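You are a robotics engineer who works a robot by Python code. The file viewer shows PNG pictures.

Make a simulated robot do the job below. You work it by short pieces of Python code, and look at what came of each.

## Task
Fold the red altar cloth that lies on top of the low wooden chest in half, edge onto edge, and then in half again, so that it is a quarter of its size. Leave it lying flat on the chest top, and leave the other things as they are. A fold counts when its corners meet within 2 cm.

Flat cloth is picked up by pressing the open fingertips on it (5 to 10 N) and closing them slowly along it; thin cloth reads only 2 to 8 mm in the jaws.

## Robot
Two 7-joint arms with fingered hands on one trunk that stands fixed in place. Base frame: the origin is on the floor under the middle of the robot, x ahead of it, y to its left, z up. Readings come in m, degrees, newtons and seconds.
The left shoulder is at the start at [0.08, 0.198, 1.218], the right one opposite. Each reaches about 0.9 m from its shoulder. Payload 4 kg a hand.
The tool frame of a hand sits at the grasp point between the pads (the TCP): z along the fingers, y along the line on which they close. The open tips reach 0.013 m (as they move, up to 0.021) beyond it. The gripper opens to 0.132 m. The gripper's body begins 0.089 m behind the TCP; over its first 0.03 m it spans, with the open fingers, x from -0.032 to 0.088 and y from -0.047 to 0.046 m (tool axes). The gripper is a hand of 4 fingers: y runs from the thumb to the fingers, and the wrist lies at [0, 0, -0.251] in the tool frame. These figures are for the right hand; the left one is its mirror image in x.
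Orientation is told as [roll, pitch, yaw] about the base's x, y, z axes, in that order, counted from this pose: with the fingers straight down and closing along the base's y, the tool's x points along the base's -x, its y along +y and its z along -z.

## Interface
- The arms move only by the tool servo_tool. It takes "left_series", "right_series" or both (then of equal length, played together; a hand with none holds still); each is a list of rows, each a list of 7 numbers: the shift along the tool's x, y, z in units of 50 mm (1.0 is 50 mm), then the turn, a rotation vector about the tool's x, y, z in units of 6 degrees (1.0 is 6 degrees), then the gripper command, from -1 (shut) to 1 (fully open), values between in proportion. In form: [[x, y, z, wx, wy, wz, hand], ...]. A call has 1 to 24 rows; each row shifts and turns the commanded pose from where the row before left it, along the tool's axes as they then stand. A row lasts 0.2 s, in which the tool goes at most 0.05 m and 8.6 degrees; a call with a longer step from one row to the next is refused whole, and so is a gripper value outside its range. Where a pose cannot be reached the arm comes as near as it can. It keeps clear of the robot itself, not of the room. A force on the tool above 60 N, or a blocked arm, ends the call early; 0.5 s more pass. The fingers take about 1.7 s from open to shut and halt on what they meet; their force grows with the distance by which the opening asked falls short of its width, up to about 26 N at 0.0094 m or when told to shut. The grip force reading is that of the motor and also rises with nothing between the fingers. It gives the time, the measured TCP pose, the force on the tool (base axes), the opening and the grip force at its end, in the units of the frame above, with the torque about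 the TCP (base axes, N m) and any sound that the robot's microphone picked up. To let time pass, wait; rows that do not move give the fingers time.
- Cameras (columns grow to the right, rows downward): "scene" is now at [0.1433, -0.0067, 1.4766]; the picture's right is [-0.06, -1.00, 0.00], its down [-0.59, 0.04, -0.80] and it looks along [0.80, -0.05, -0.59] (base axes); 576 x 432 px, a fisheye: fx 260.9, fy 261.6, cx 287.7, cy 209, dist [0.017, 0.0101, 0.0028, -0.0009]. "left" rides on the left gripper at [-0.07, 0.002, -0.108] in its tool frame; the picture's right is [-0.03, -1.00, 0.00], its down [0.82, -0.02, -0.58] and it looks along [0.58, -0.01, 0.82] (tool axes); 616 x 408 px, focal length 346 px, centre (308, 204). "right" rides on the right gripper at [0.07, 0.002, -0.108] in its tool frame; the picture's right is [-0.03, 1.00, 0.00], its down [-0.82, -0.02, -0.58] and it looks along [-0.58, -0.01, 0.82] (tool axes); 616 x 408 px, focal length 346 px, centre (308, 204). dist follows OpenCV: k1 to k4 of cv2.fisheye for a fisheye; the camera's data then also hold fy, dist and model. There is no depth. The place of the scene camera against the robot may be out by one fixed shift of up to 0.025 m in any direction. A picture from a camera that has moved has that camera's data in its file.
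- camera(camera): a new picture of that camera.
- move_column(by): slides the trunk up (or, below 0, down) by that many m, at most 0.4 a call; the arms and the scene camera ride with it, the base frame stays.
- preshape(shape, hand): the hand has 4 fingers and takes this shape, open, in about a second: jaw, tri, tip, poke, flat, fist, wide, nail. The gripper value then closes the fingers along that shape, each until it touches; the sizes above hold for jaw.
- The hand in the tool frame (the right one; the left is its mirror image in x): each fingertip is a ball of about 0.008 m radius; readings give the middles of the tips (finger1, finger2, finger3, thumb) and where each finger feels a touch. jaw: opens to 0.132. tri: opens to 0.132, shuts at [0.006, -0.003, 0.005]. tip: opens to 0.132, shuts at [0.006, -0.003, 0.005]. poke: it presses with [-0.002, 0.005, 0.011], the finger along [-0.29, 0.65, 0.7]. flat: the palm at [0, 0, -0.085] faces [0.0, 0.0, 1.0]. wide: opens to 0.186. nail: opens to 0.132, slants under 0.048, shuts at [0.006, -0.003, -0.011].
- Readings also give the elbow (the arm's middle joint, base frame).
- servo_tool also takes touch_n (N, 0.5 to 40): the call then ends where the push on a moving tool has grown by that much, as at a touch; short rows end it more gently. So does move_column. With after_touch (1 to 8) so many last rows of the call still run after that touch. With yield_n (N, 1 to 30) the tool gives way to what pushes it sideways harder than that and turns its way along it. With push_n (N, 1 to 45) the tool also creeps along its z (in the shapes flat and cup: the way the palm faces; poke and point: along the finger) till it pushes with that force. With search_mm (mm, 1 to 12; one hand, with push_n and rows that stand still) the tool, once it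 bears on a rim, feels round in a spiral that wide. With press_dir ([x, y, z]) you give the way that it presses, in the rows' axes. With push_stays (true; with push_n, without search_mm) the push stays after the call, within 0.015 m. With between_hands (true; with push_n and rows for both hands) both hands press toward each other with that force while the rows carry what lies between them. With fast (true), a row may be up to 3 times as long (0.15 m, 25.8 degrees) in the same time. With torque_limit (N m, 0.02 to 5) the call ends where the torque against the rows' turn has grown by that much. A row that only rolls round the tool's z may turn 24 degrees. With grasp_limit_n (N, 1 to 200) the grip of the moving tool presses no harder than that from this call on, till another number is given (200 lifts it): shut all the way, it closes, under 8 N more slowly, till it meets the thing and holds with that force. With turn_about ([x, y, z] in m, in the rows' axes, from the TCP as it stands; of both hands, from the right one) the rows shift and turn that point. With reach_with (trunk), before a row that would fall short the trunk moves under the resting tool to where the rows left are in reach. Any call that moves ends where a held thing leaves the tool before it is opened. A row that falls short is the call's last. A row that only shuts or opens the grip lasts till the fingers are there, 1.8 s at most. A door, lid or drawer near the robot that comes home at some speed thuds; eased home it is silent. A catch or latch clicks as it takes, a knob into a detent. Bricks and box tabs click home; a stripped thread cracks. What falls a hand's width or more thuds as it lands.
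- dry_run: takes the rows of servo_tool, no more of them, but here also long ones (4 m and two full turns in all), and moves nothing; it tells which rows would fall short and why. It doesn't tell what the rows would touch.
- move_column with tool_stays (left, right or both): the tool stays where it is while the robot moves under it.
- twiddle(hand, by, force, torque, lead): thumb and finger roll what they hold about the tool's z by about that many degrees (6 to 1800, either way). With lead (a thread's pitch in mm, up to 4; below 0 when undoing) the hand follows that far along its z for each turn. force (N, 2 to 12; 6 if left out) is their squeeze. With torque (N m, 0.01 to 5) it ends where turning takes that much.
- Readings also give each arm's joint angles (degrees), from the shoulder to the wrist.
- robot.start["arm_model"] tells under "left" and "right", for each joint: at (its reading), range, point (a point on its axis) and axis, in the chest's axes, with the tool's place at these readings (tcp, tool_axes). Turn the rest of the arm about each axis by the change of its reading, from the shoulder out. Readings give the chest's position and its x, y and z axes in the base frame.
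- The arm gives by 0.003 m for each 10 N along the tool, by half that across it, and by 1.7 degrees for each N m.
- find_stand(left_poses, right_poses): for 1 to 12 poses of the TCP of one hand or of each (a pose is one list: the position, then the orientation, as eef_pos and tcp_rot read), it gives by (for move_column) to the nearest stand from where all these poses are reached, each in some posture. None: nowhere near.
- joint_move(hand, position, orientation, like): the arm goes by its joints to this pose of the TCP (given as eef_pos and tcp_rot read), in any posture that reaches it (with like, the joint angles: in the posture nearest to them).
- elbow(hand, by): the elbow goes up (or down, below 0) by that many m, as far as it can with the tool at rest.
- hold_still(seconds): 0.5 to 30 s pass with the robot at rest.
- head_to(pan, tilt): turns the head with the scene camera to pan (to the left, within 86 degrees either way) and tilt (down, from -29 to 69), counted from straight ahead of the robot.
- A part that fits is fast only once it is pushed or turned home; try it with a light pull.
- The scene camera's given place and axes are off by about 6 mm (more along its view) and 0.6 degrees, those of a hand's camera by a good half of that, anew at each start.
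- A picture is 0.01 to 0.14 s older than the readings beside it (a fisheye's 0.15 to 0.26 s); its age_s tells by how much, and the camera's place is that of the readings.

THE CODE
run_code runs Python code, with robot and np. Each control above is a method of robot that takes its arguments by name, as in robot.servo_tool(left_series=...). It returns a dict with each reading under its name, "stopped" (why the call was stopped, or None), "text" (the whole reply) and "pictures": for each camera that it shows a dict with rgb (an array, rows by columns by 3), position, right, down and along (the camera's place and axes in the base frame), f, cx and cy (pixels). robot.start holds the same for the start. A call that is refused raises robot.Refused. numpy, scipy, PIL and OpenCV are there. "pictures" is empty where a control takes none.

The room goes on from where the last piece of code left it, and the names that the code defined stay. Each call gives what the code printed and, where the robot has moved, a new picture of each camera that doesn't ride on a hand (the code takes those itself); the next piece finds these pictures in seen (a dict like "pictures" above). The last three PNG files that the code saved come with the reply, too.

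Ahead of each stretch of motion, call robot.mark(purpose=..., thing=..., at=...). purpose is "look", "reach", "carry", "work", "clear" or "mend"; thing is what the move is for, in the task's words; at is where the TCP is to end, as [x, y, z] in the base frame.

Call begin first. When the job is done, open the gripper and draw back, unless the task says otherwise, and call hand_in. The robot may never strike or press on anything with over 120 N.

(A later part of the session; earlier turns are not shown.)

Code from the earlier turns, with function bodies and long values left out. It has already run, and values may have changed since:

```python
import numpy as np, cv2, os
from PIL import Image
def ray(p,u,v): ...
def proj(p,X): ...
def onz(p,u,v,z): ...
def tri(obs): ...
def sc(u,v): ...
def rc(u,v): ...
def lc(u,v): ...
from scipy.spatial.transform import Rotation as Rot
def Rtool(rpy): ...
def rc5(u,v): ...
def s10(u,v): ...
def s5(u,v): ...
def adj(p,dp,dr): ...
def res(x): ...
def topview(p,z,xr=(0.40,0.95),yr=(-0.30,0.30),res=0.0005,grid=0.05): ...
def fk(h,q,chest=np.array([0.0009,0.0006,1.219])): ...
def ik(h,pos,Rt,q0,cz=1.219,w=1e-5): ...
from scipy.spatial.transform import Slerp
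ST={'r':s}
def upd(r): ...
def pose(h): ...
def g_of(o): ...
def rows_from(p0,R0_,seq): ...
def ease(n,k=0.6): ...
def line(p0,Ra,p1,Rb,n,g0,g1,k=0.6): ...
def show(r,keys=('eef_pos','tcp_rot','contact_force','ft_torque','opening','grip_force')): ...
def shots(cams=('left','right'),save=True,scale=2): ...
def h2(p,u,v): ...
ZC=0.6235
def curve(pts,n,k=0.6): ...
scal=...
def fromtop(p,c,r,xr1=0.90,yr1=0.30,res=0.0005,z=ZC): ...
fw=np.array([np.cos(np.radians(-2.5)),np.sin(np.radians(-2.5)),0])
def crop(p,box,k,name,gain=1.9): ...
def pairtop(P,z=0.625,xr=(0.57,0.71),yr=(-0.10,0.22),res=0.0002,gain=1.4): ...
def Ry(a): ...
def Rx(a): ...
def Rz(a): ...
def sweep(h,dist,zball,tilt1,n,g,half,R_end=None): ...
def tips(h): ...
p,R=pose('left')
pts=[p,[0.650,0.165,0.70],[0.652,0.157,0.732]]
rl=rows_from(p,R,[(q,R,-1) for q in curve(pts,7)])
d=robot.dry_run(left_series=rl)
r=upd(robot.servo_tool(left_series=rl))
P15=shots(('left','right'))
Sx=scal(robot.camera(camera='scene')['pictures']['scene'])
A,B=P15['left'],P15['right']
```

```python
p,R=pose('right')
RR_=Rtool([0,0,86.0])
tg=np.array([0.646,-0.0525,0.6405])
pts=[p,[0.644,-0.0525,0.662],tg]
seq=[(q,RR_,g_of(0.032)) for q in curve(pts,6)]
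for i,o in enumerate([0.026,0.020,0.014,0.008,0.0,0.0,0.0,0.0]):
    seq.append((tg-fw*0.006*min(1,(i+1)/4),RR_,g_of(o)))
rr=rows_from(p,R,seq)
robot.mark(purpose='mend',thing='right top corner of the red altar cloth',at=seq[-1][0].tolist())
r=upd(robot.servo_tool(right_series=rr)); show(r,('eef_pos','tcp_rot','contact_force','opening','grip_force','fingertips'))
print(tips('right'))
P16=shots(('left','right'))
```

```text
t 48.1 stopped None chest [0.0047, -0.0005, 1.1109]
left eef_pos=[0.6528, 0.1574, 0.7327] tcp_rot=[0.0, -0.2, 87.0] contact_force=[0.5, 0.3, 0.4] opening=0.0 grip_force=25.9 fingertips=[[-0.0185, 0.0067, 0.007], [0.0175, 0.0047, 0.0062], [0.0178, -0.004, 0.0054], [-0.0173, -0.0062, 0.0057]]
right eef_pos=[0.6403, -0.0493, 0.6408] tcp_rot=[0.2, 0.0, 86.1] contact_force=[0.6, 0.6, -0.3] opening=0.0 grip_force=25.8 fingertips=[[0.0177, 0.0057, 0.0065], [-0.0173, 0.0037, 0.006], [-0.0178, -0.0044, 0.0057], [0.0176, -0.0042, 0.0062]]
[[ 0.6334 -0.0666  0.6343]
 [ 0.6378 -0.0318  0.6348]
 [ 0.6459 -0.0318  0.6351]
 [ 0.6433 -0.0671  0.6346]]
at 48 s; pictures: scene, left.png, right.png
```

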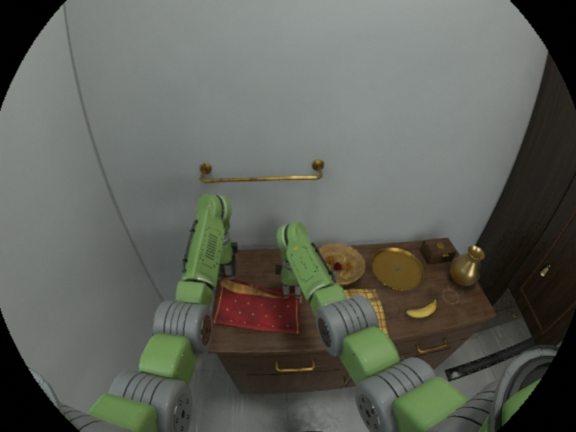

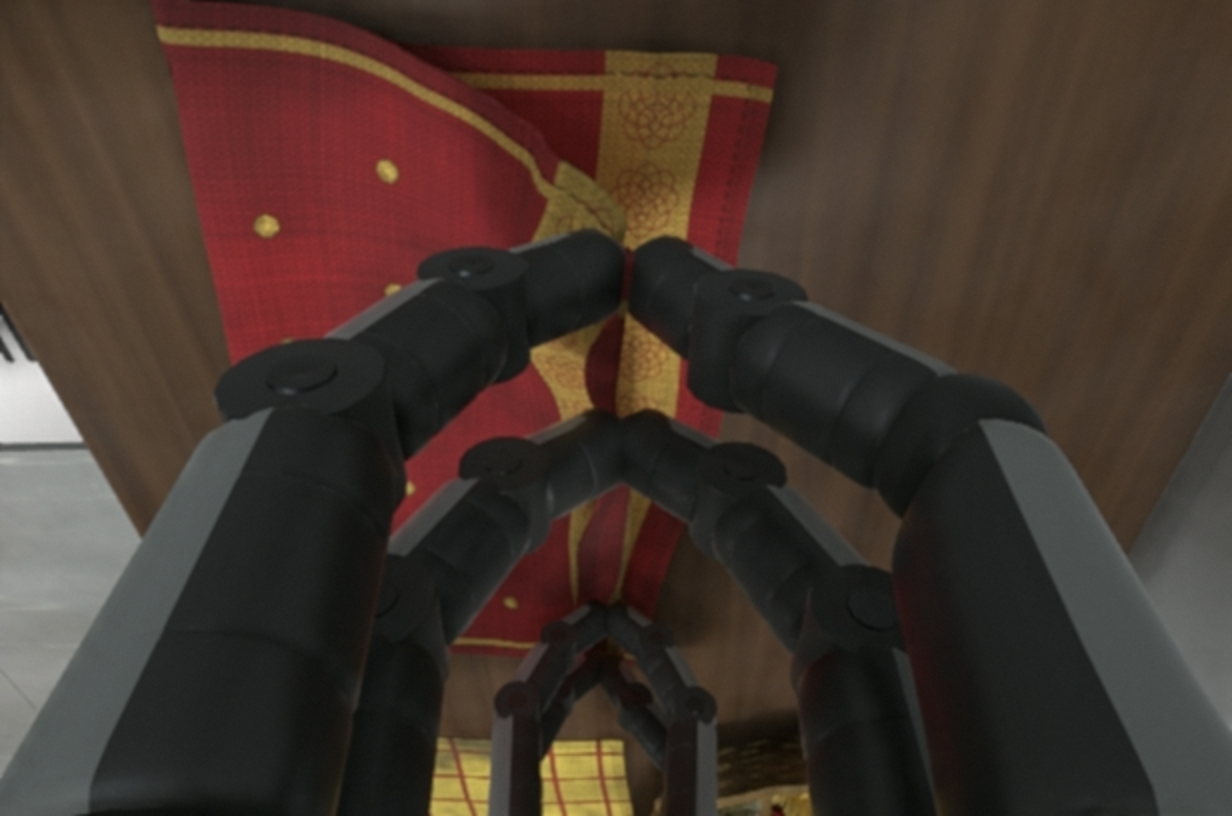

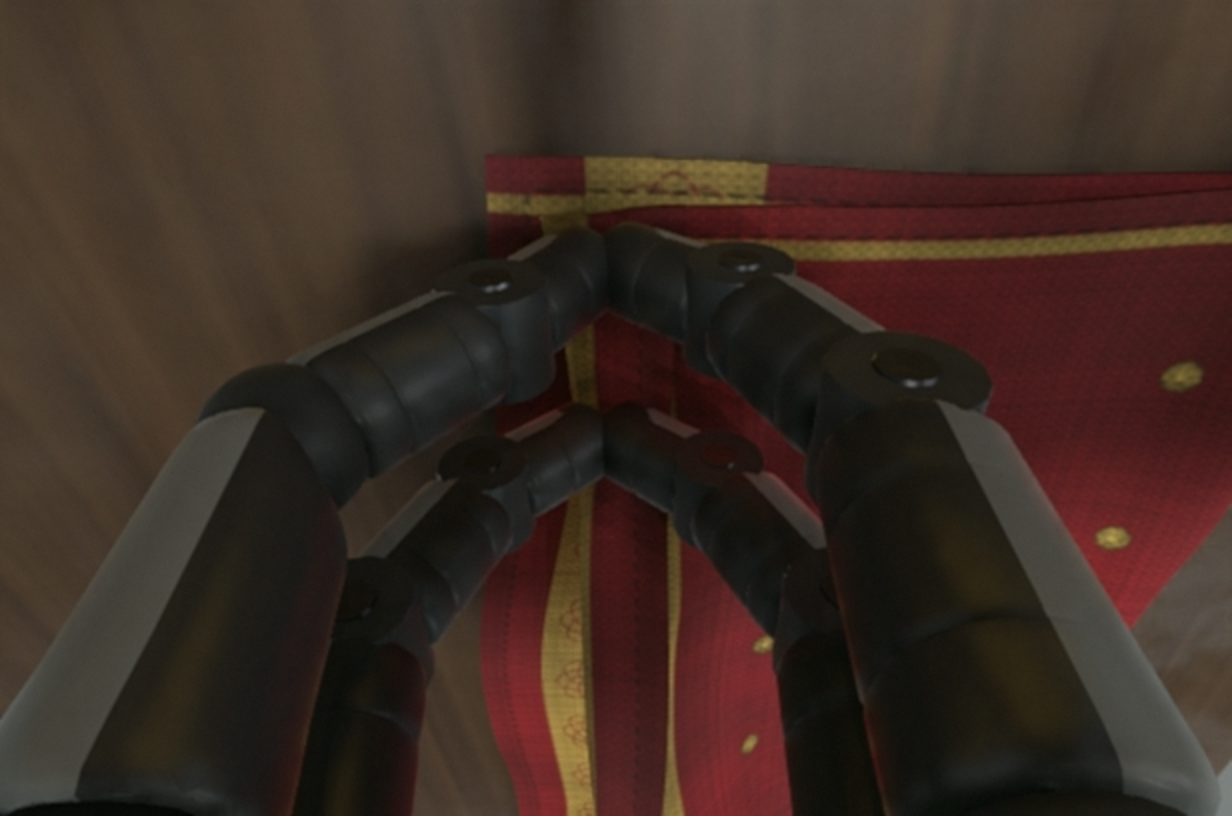

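```python
show(ST['r'])
P17=shots(('left','right'),save=False)
A,B=P17['left'],P17['right']
crop(A,(220,230,380,370),8,'l.png',2.2)
crop(B,(220,60,420,330),5,'r.png',2.4)
Sx=scal(robot.camera(camera='scene')['pictures']['scene'])
Image.fromarray(topview(Sx,ZC,xr=(0.42,0.82),yr=(-0.14,0.26),res=0.0004,grid=0.02)).save('topS.png')
```

```text
t 48.1 stopped None chest [0.0047, -0.0005, 1.1109]
left eef_pos=[0.6528, 0.1574, 0.7327] tcp_rot=[0.0, -0.2, 87.0] contact_force=[0.5, 0.3, 0.4] ft_torque=[0.04, 0.0, 0.01] opening=0.0 grip_force=25.9
right eef_pos=[0.6403, -0.0493, 0.6408] tcp_rot=[0.2, 0.0, 86.1] contact_force=[0.6, 0.6, -0.3] ft_torque=[-0.02, 0.01, -0.02] opening=0.0 grip_force=25.8
at 48 s; pictures: l.png, r.png, topS.png
```

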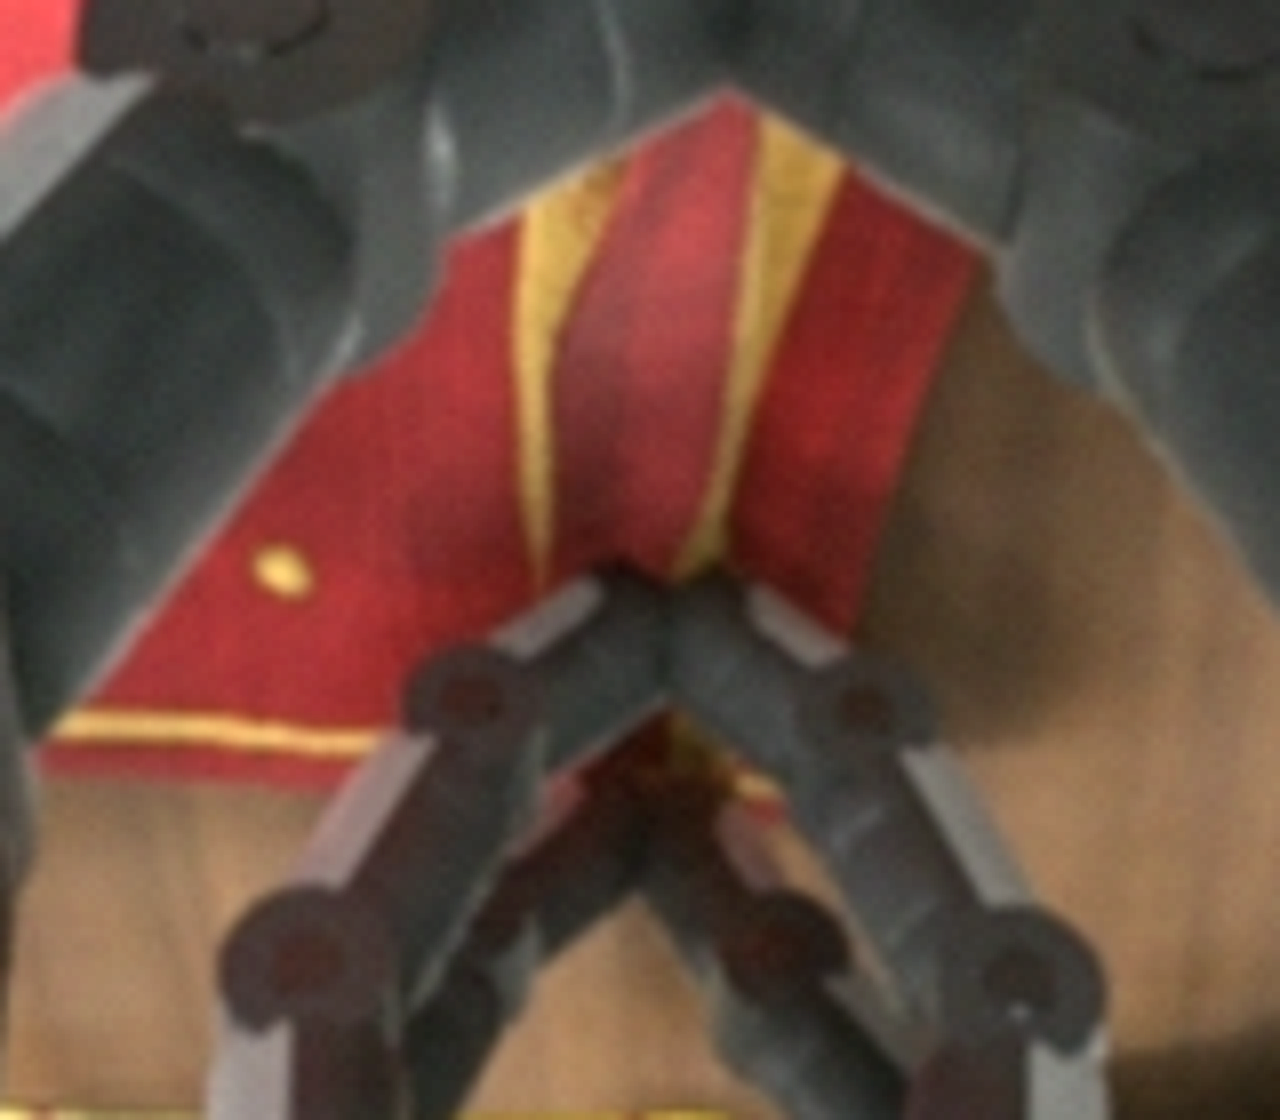

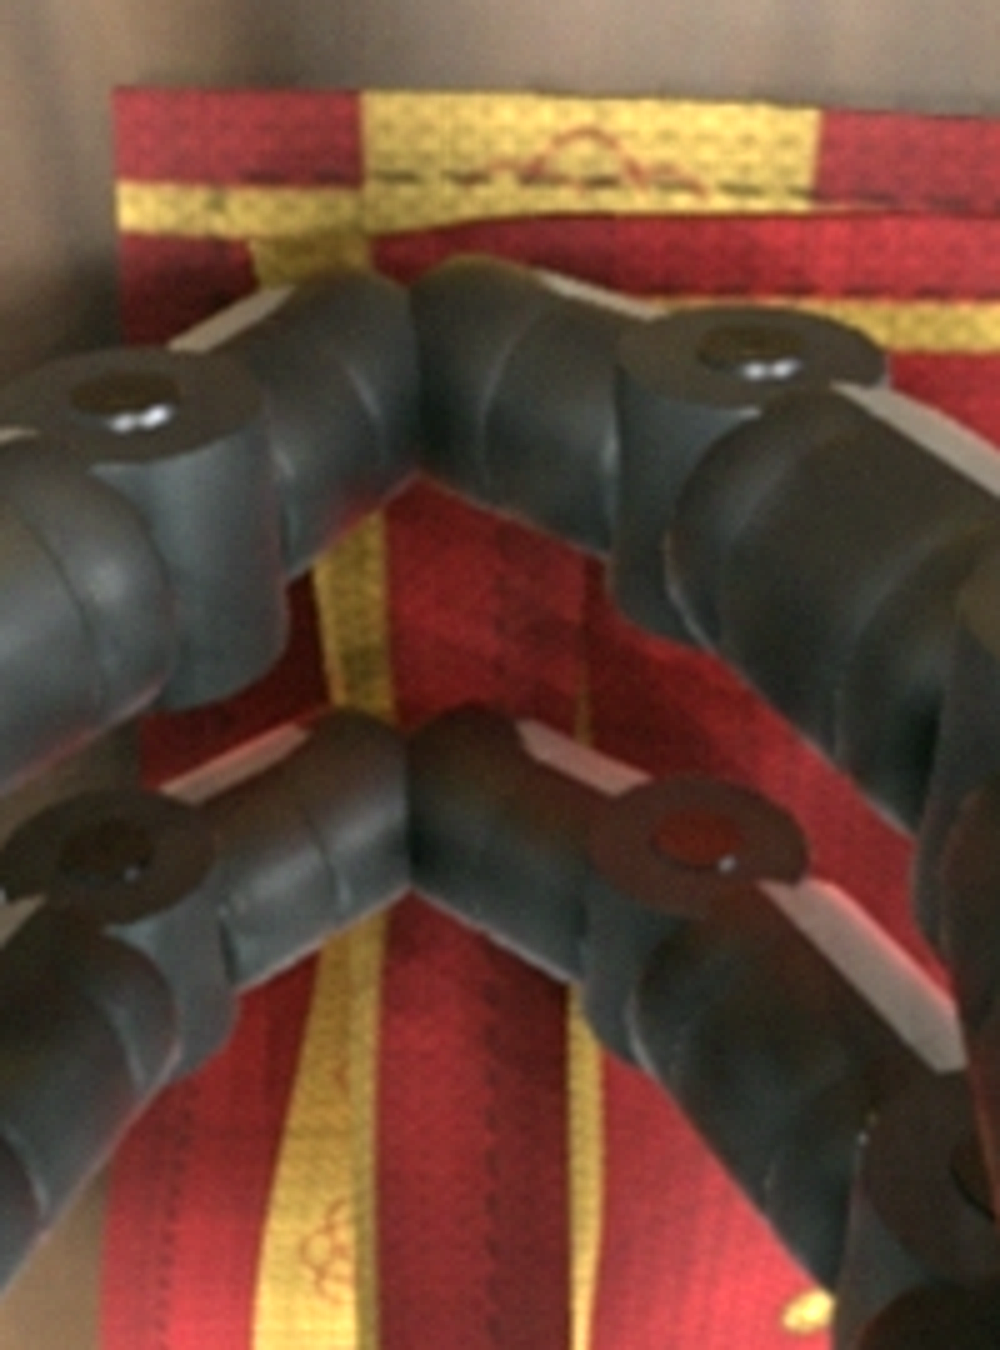

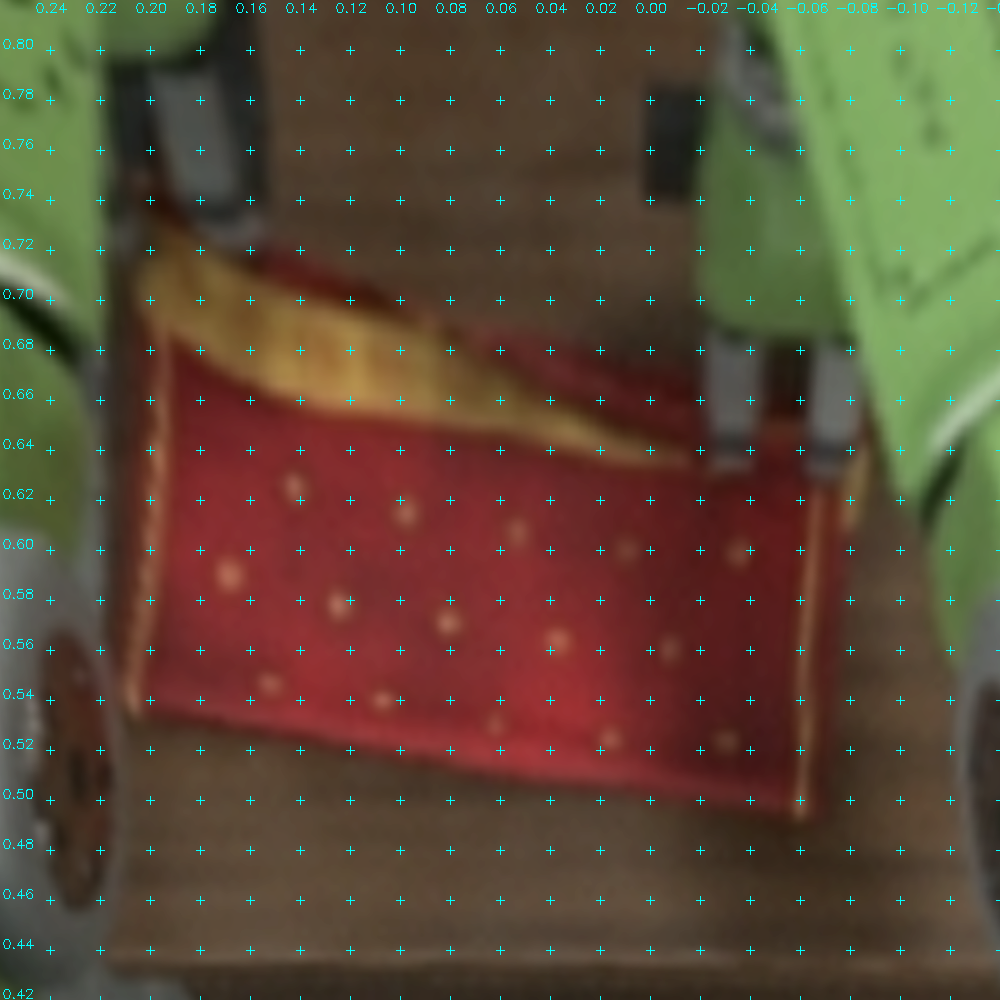

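```python
n=20
p,R=pose('left')
pts=[p,[0.645,0.155,0.738],[0.59,0.145,0.755],[0.52,0.145,0.757],[0.44,0.158,0.725],[0.385,0.172,0.672]]
c=curve(pts,n-2)
seqL=[(p,R,-1)]*2+[(q,R,-1) for q in c]
rl=rows_from(p,R,seqL)
p,R=pose('right')
pts=[p,p+[0,0,0.02],[0.637,-0.058,0.692]]
c=curve(pts,7)
seqR=[(q,R,g) for q,g in zip(c,[-1,-1]+[g_of(o) for o in (0.008,0.016,0.024,0.032,0.032)])]
seqR+= [seqR[-1]]*(n-7)
rr=rows_from(p,R,seqR)
d=robot.dry_run(left_series=rl,right_series=rr);print(d['text'])
if 'every row is in reach' in d['text']:
    robot.mark(purpose='mend',thing='top layer of the red altar cloth: peel it back',at=[0.385,0.172,0.672])
    r=upd(robot.servo_tool(left_series=rl,right_series=rr)); show(r)
    P18=shots(('left','right'))
    Sx=scal(robot.camera(camera='scene')['pictures']['scene'])
    Image.fromarray(topview(Sx,ZC,xr=(0.34,0.74),yr=(-0.14,0.26),res=0.0004,grid=0.02)).save('topS.png')
```

```text
every row is in reach
left fingertips at the last pose, as now bent (base frame): [[0.379, 0.189, 0.666], [0.379, 0.153, 0.666], [0.388, 0.153, 0.666], [0.392, 0.188, 0.667]]
right fingertips at the last pose, as now bent (base frame): [[0.63, -0.076, 0.685], [0.633, -0.04, 0.686], [0.642, -0.041, 0.686], [0.639, -0.077, 0.686]]
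t 52.5 stopped None chest [0.0027, -0.0014, 1.1121]
left eef_pos=[0.3858, 0.1704, 0.6713] tcp_rot=[0.0, -0.2, 86.9] contact_force=[1.0, 0.5, -0.6] ft_torque=[0.03, 0.04, 0.0] opening=0.0 grip_force=26.0
right eef_pos=[0.6353, -0.0588, 0.6936] tcp_rot=[0.2, 0.0, 86.1] contact_force=[0.1, 0.1, 0.2] ft_torque=[0.01, -0.01, 0.01] opening=0.0327 grip_force=0.0
at 53 s; pictures: scene, left.png, right.png, topS.png
```

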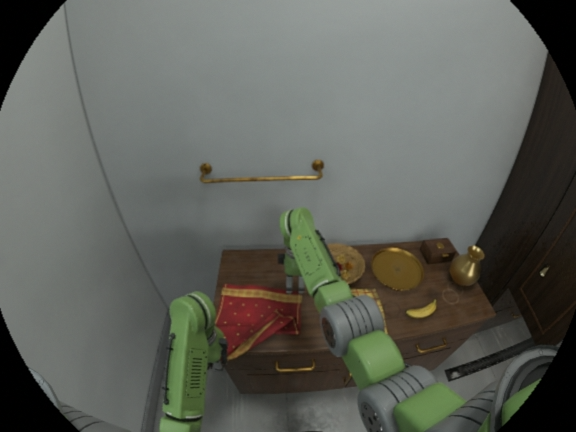

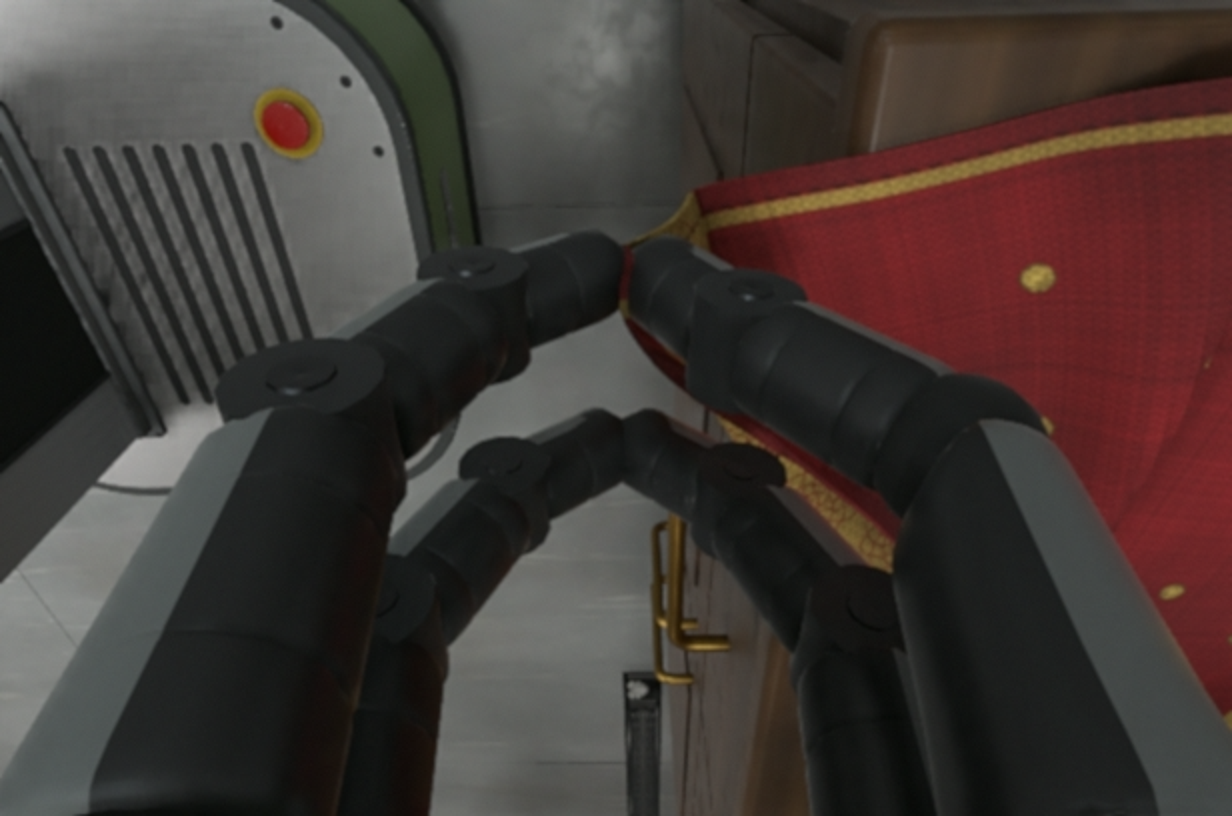

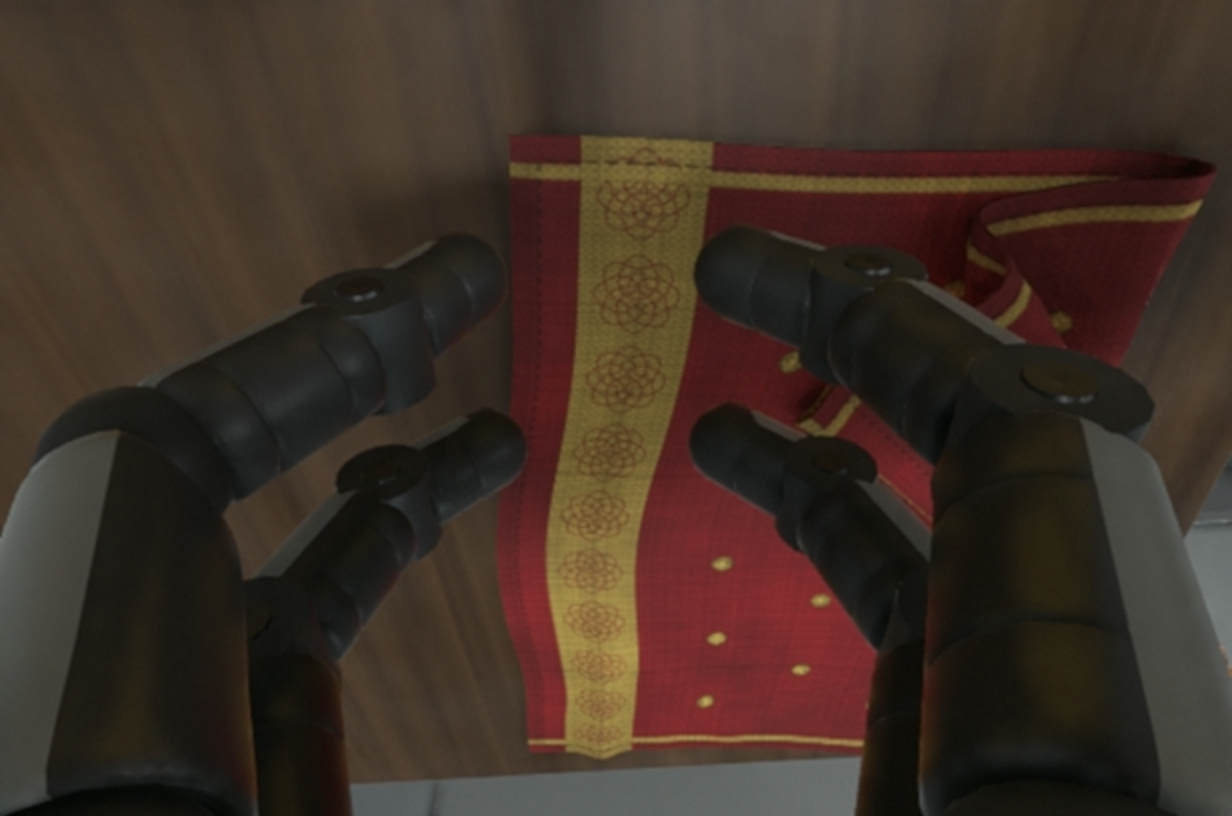

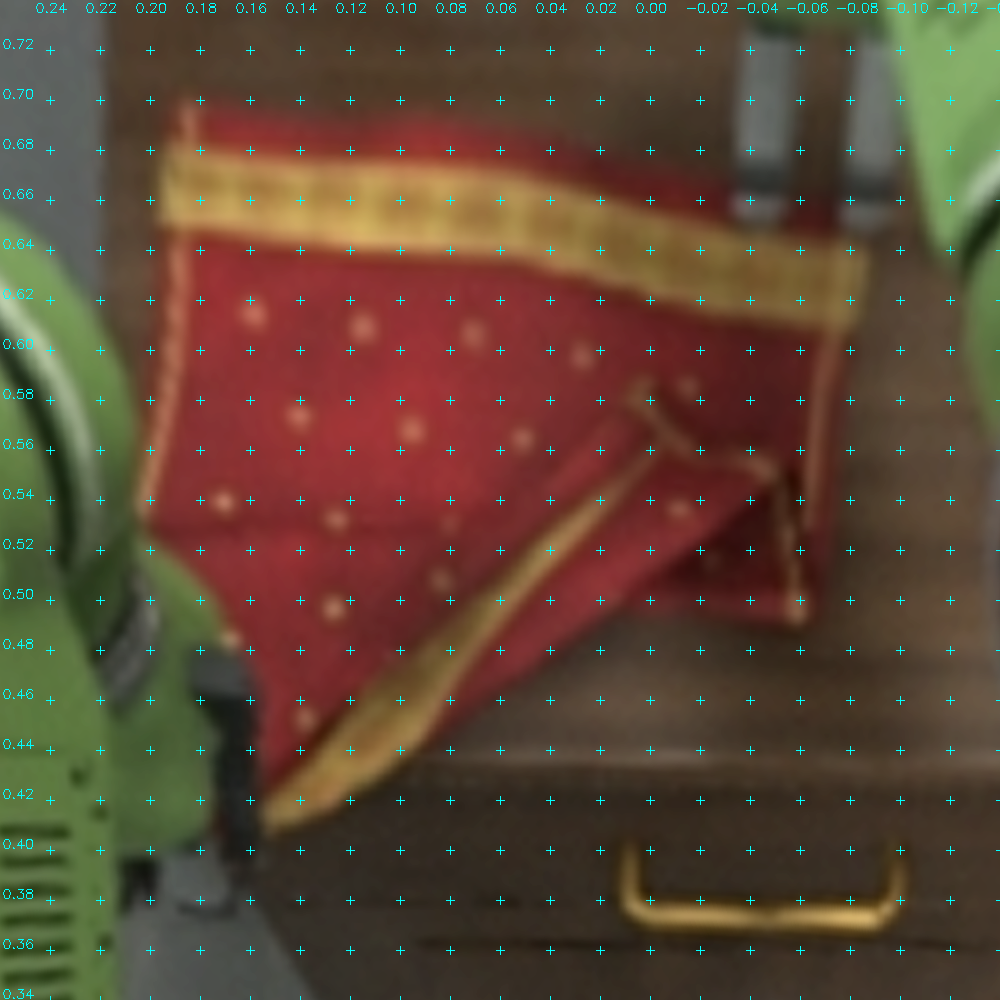

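```python
RF=Rtool([0,0,82.5]); g32=g_of(0.032)
p,R=pose('left')
seqL=[(p+[0.004,0,-0.006],R,g_of(0.012)),(p+[0.006,0,-0.010],R,g_of(0.026)),(p+[0.006,0,-0.010],R,g32)]
pts=[seqL[-1][0],[0.405,0.169,0.70],[0.50,0.165,0.715],[0.62,0.162,0.70],[0.663,0.160,0.678]]
sl=Slerp([0,1],Rot.from_matrix([R,RF]))
seqL+=[(q,sl(t).as_matrix(),g32) for q,t in zip(curve(pts,13),np.minimum(ease(13),1))]
rl=rows_from(p,R,seqL)
p,R=pose('right')
seqR=[(p,R,g32)]*11+line(p,R,np.array([0.634,-0.056,0.678]),RF,5,g32,g32)
rr=rows_from(p,R,seqR)
d=robot.dry_run(left_series=rl,right_series=rr);print(d['text'])
if 'every row is in reach' in d['text']:
    robot.mark(purpose='reach',thing='far corners of the red altar cloth',at=[0.665,0.160,0.635])
    r=upd(robot.servo_tool(left_series=rl,right_series=rr)); show(r)
    P19=shots(('left','right'))
    pairtop(P19,z=0.623,xr=(0.58,0.72)).save('t.png')
```

```text
every row is in reach
left fingertips at the last pose, as now bent (base frame): [[0.657, 0.18, 0.673], [0.654, 0.144, 0.674], [0.663, 0.142, 0.674], [0.67, 0.178, 0.674]]
right fingertips at the last pose, as now bent (base frame): [[0.609, -0.071, 0.671], [0.613, -0.035, 0.671], [0.661, -0.041, 0.671], [0.656, -0.077, 0.671]]
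t 56.9 stopped None chest [0.0027, 0.0005, 1.1116]
left eef_pos=[0.6623, 0.161, 0.6816] tcp_rot=[0.3, -0.2, 82.7] contact_force=[-0.5, -0.5, 0.2] ft_torque=[0.02, -0.01, 0.0] opening=0.0324 grip_force=0.0
right eef_pos=[0.6343, -0.0562, 0.6764] tcp_rot=[-0.2, 0.2, 82.7] contact_force=[-1.1, 0.2, -0.2] ft_torque=[0.0, 0.01, 0.02] opening=0.0329 grip_force=0.1
at 57 s; pictures: scene, left.png, right.png, t.png
```

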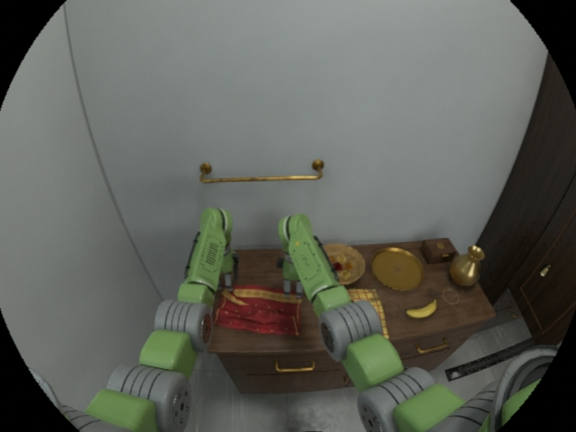

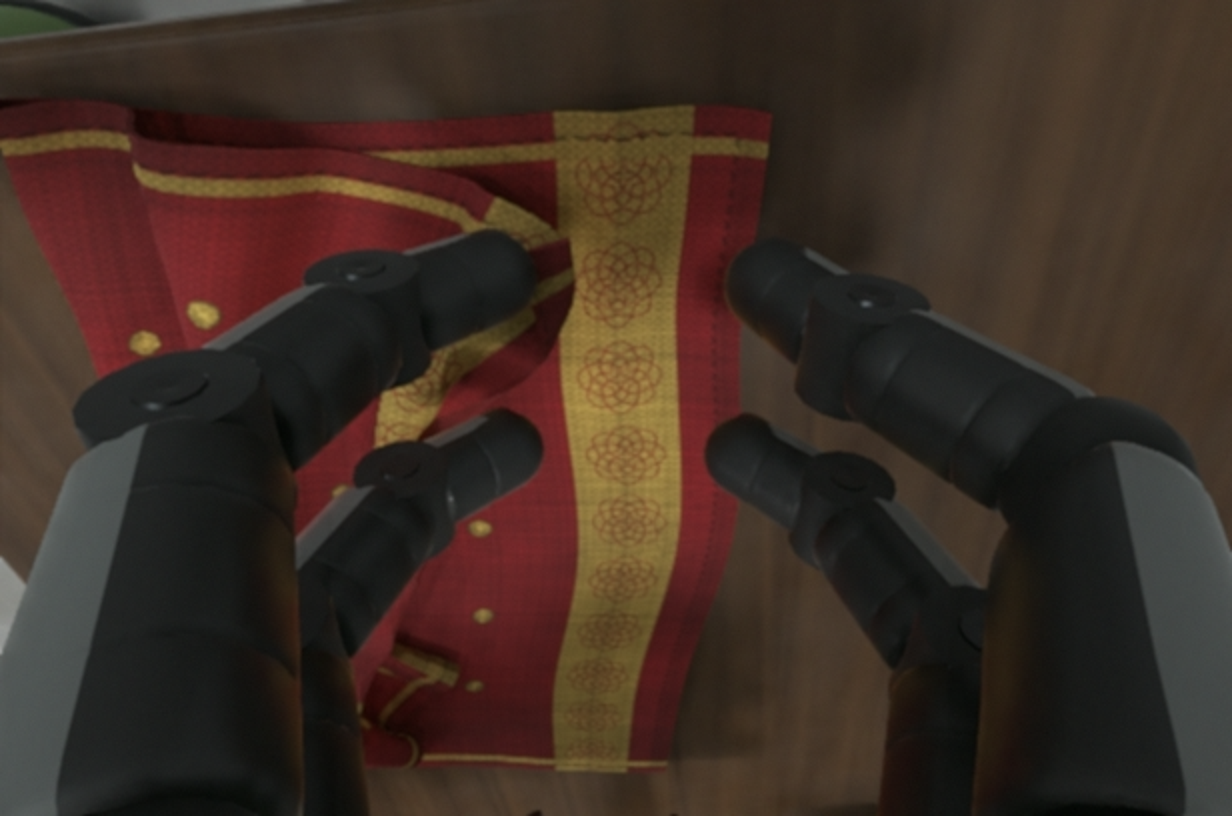

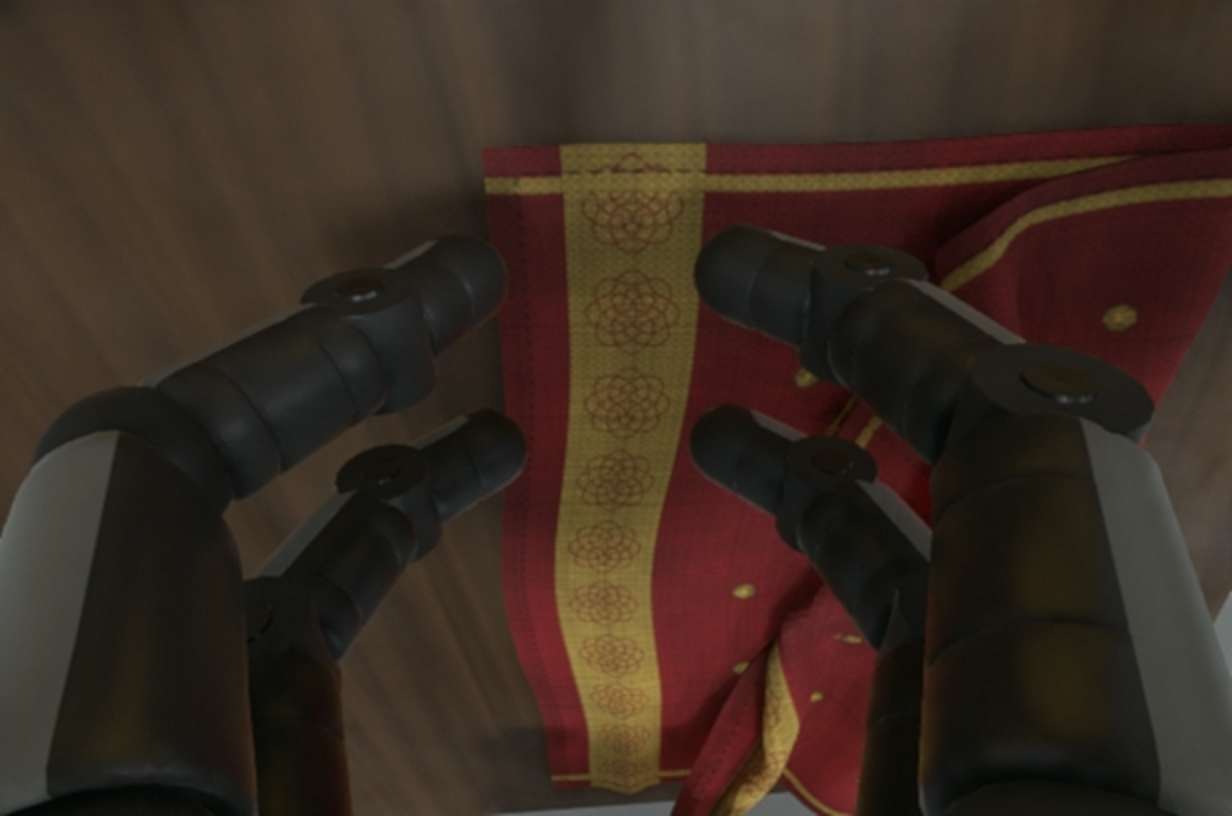

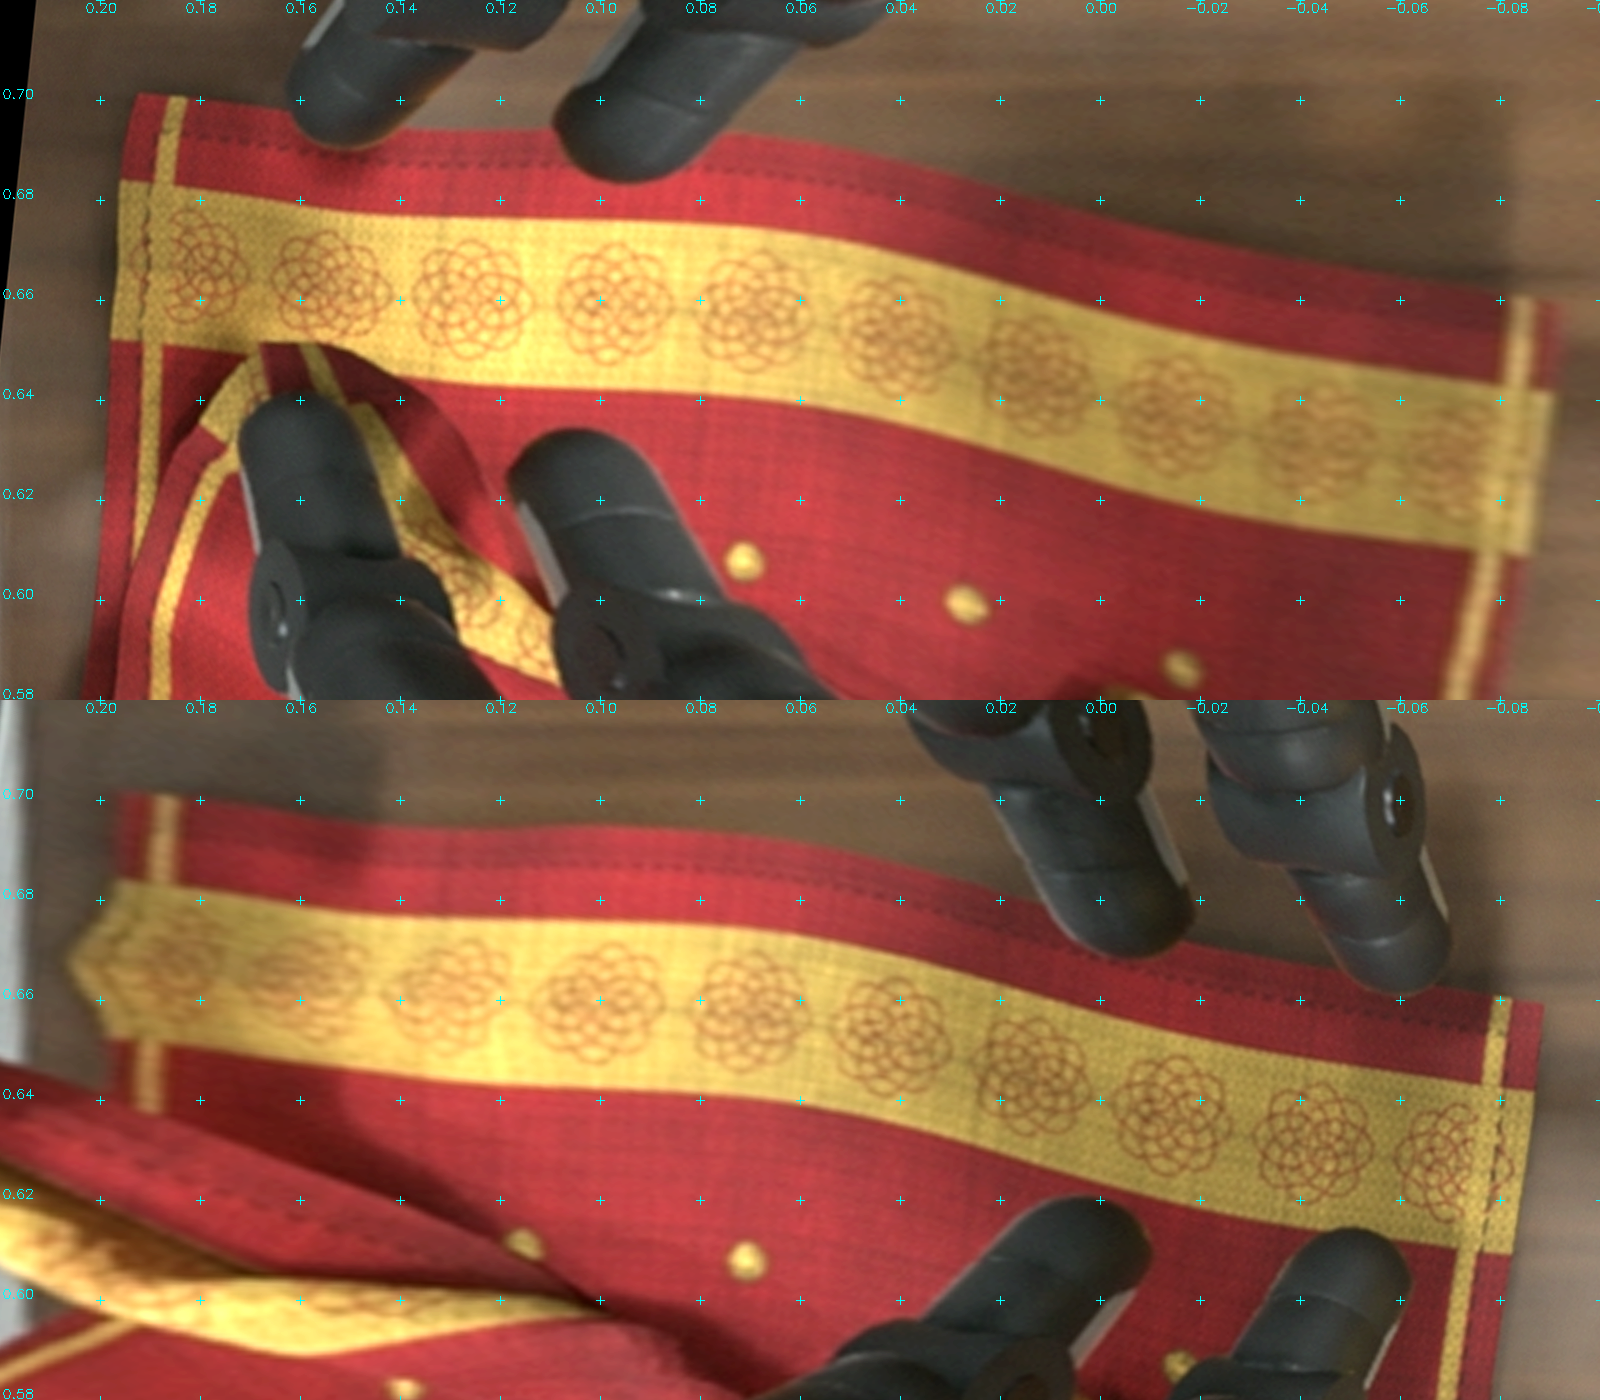

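```python
print(ST['r']['text'])
A,B=P19['left'],P19['right']
crop(A,(170,80,320,250),8,'l.png',2.4)
crop(B,(290,290,450,408),9,'r.png',2.4)
Sx=scal(seen['scene'])
Image.fromarray(topview(Sx,ZC,xr=(0.42,0.78),yr=(-0.14,0.26),res=0.0004,grid=0.02)).save('topS.png')
```

```text
time_s: 56.9
left_eef_pos: [0.6623, 0.161, 0.6816]
left_tcp_rot: [0.3, -0.2, 82.7]
left_contact_force: [-0.5, -0.5, 0.2]
left_ft_torque: [0.02, -0.01, 0.0]
left_opening: 0.0324
left_grip_force: 0.0
left_shape: jaw
left_fingertips: [[-0.0183, 0.0245, 0.0047], [0.0175, 0.0238, 0.0046], [0.0179, -0.0238, 0.0047], [-0.0192, -0.0235, 0.0055]]
left_joint angles: [-3.7, 41.3, 18.2, 38.2, 138.4, 120.8, -45.0]
left_elbow: [0.3513, 0.1802, 0.9306]
right_eef_pos: [0.6343, -0.0562, 0.6764]
right_tcp_rot: [-0.2, 0.2, 82.7]
right_contact_force: [-1.1, 0.2, -0.2]
right_ft_torque: [0.0, 0.01, 0.02]
right_opening: 0.0329
right_grip_force: 0.1
right_shape: jaw
right_fingertips: [[0.0183, 0.0243, 0.0051], [-0.0177, 0.0247, 0.0041], [-0.0177, -0.0239, 0.005], [0.0177, -0.0233, 0.0056]]
right_joint angles: [-14.5, 33.1, 34.3, 27.5, 141.0, 116.2, -17.0]
right_elbow: [0.3329, -0.1324, 0.9421]
left joints allow a turn about the tool's z of: [130.0, -220.0]
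right joints allow a turn about the tool's z of: [190.0, -160.0]
trunk travel left (down, up): [-0.521, 0.319]
chest position: [0.0027, 0.0005, 1.1116]
chest axes: [[1.0, 0.0, -0.0035], [0.0, 1.0, -0.0003], [0.0035, 0.0003, 1.0]]
head pan, tilt: [-3.5, 36.4]
at 57 s; pictures: l.png, r.png, topS.png
```

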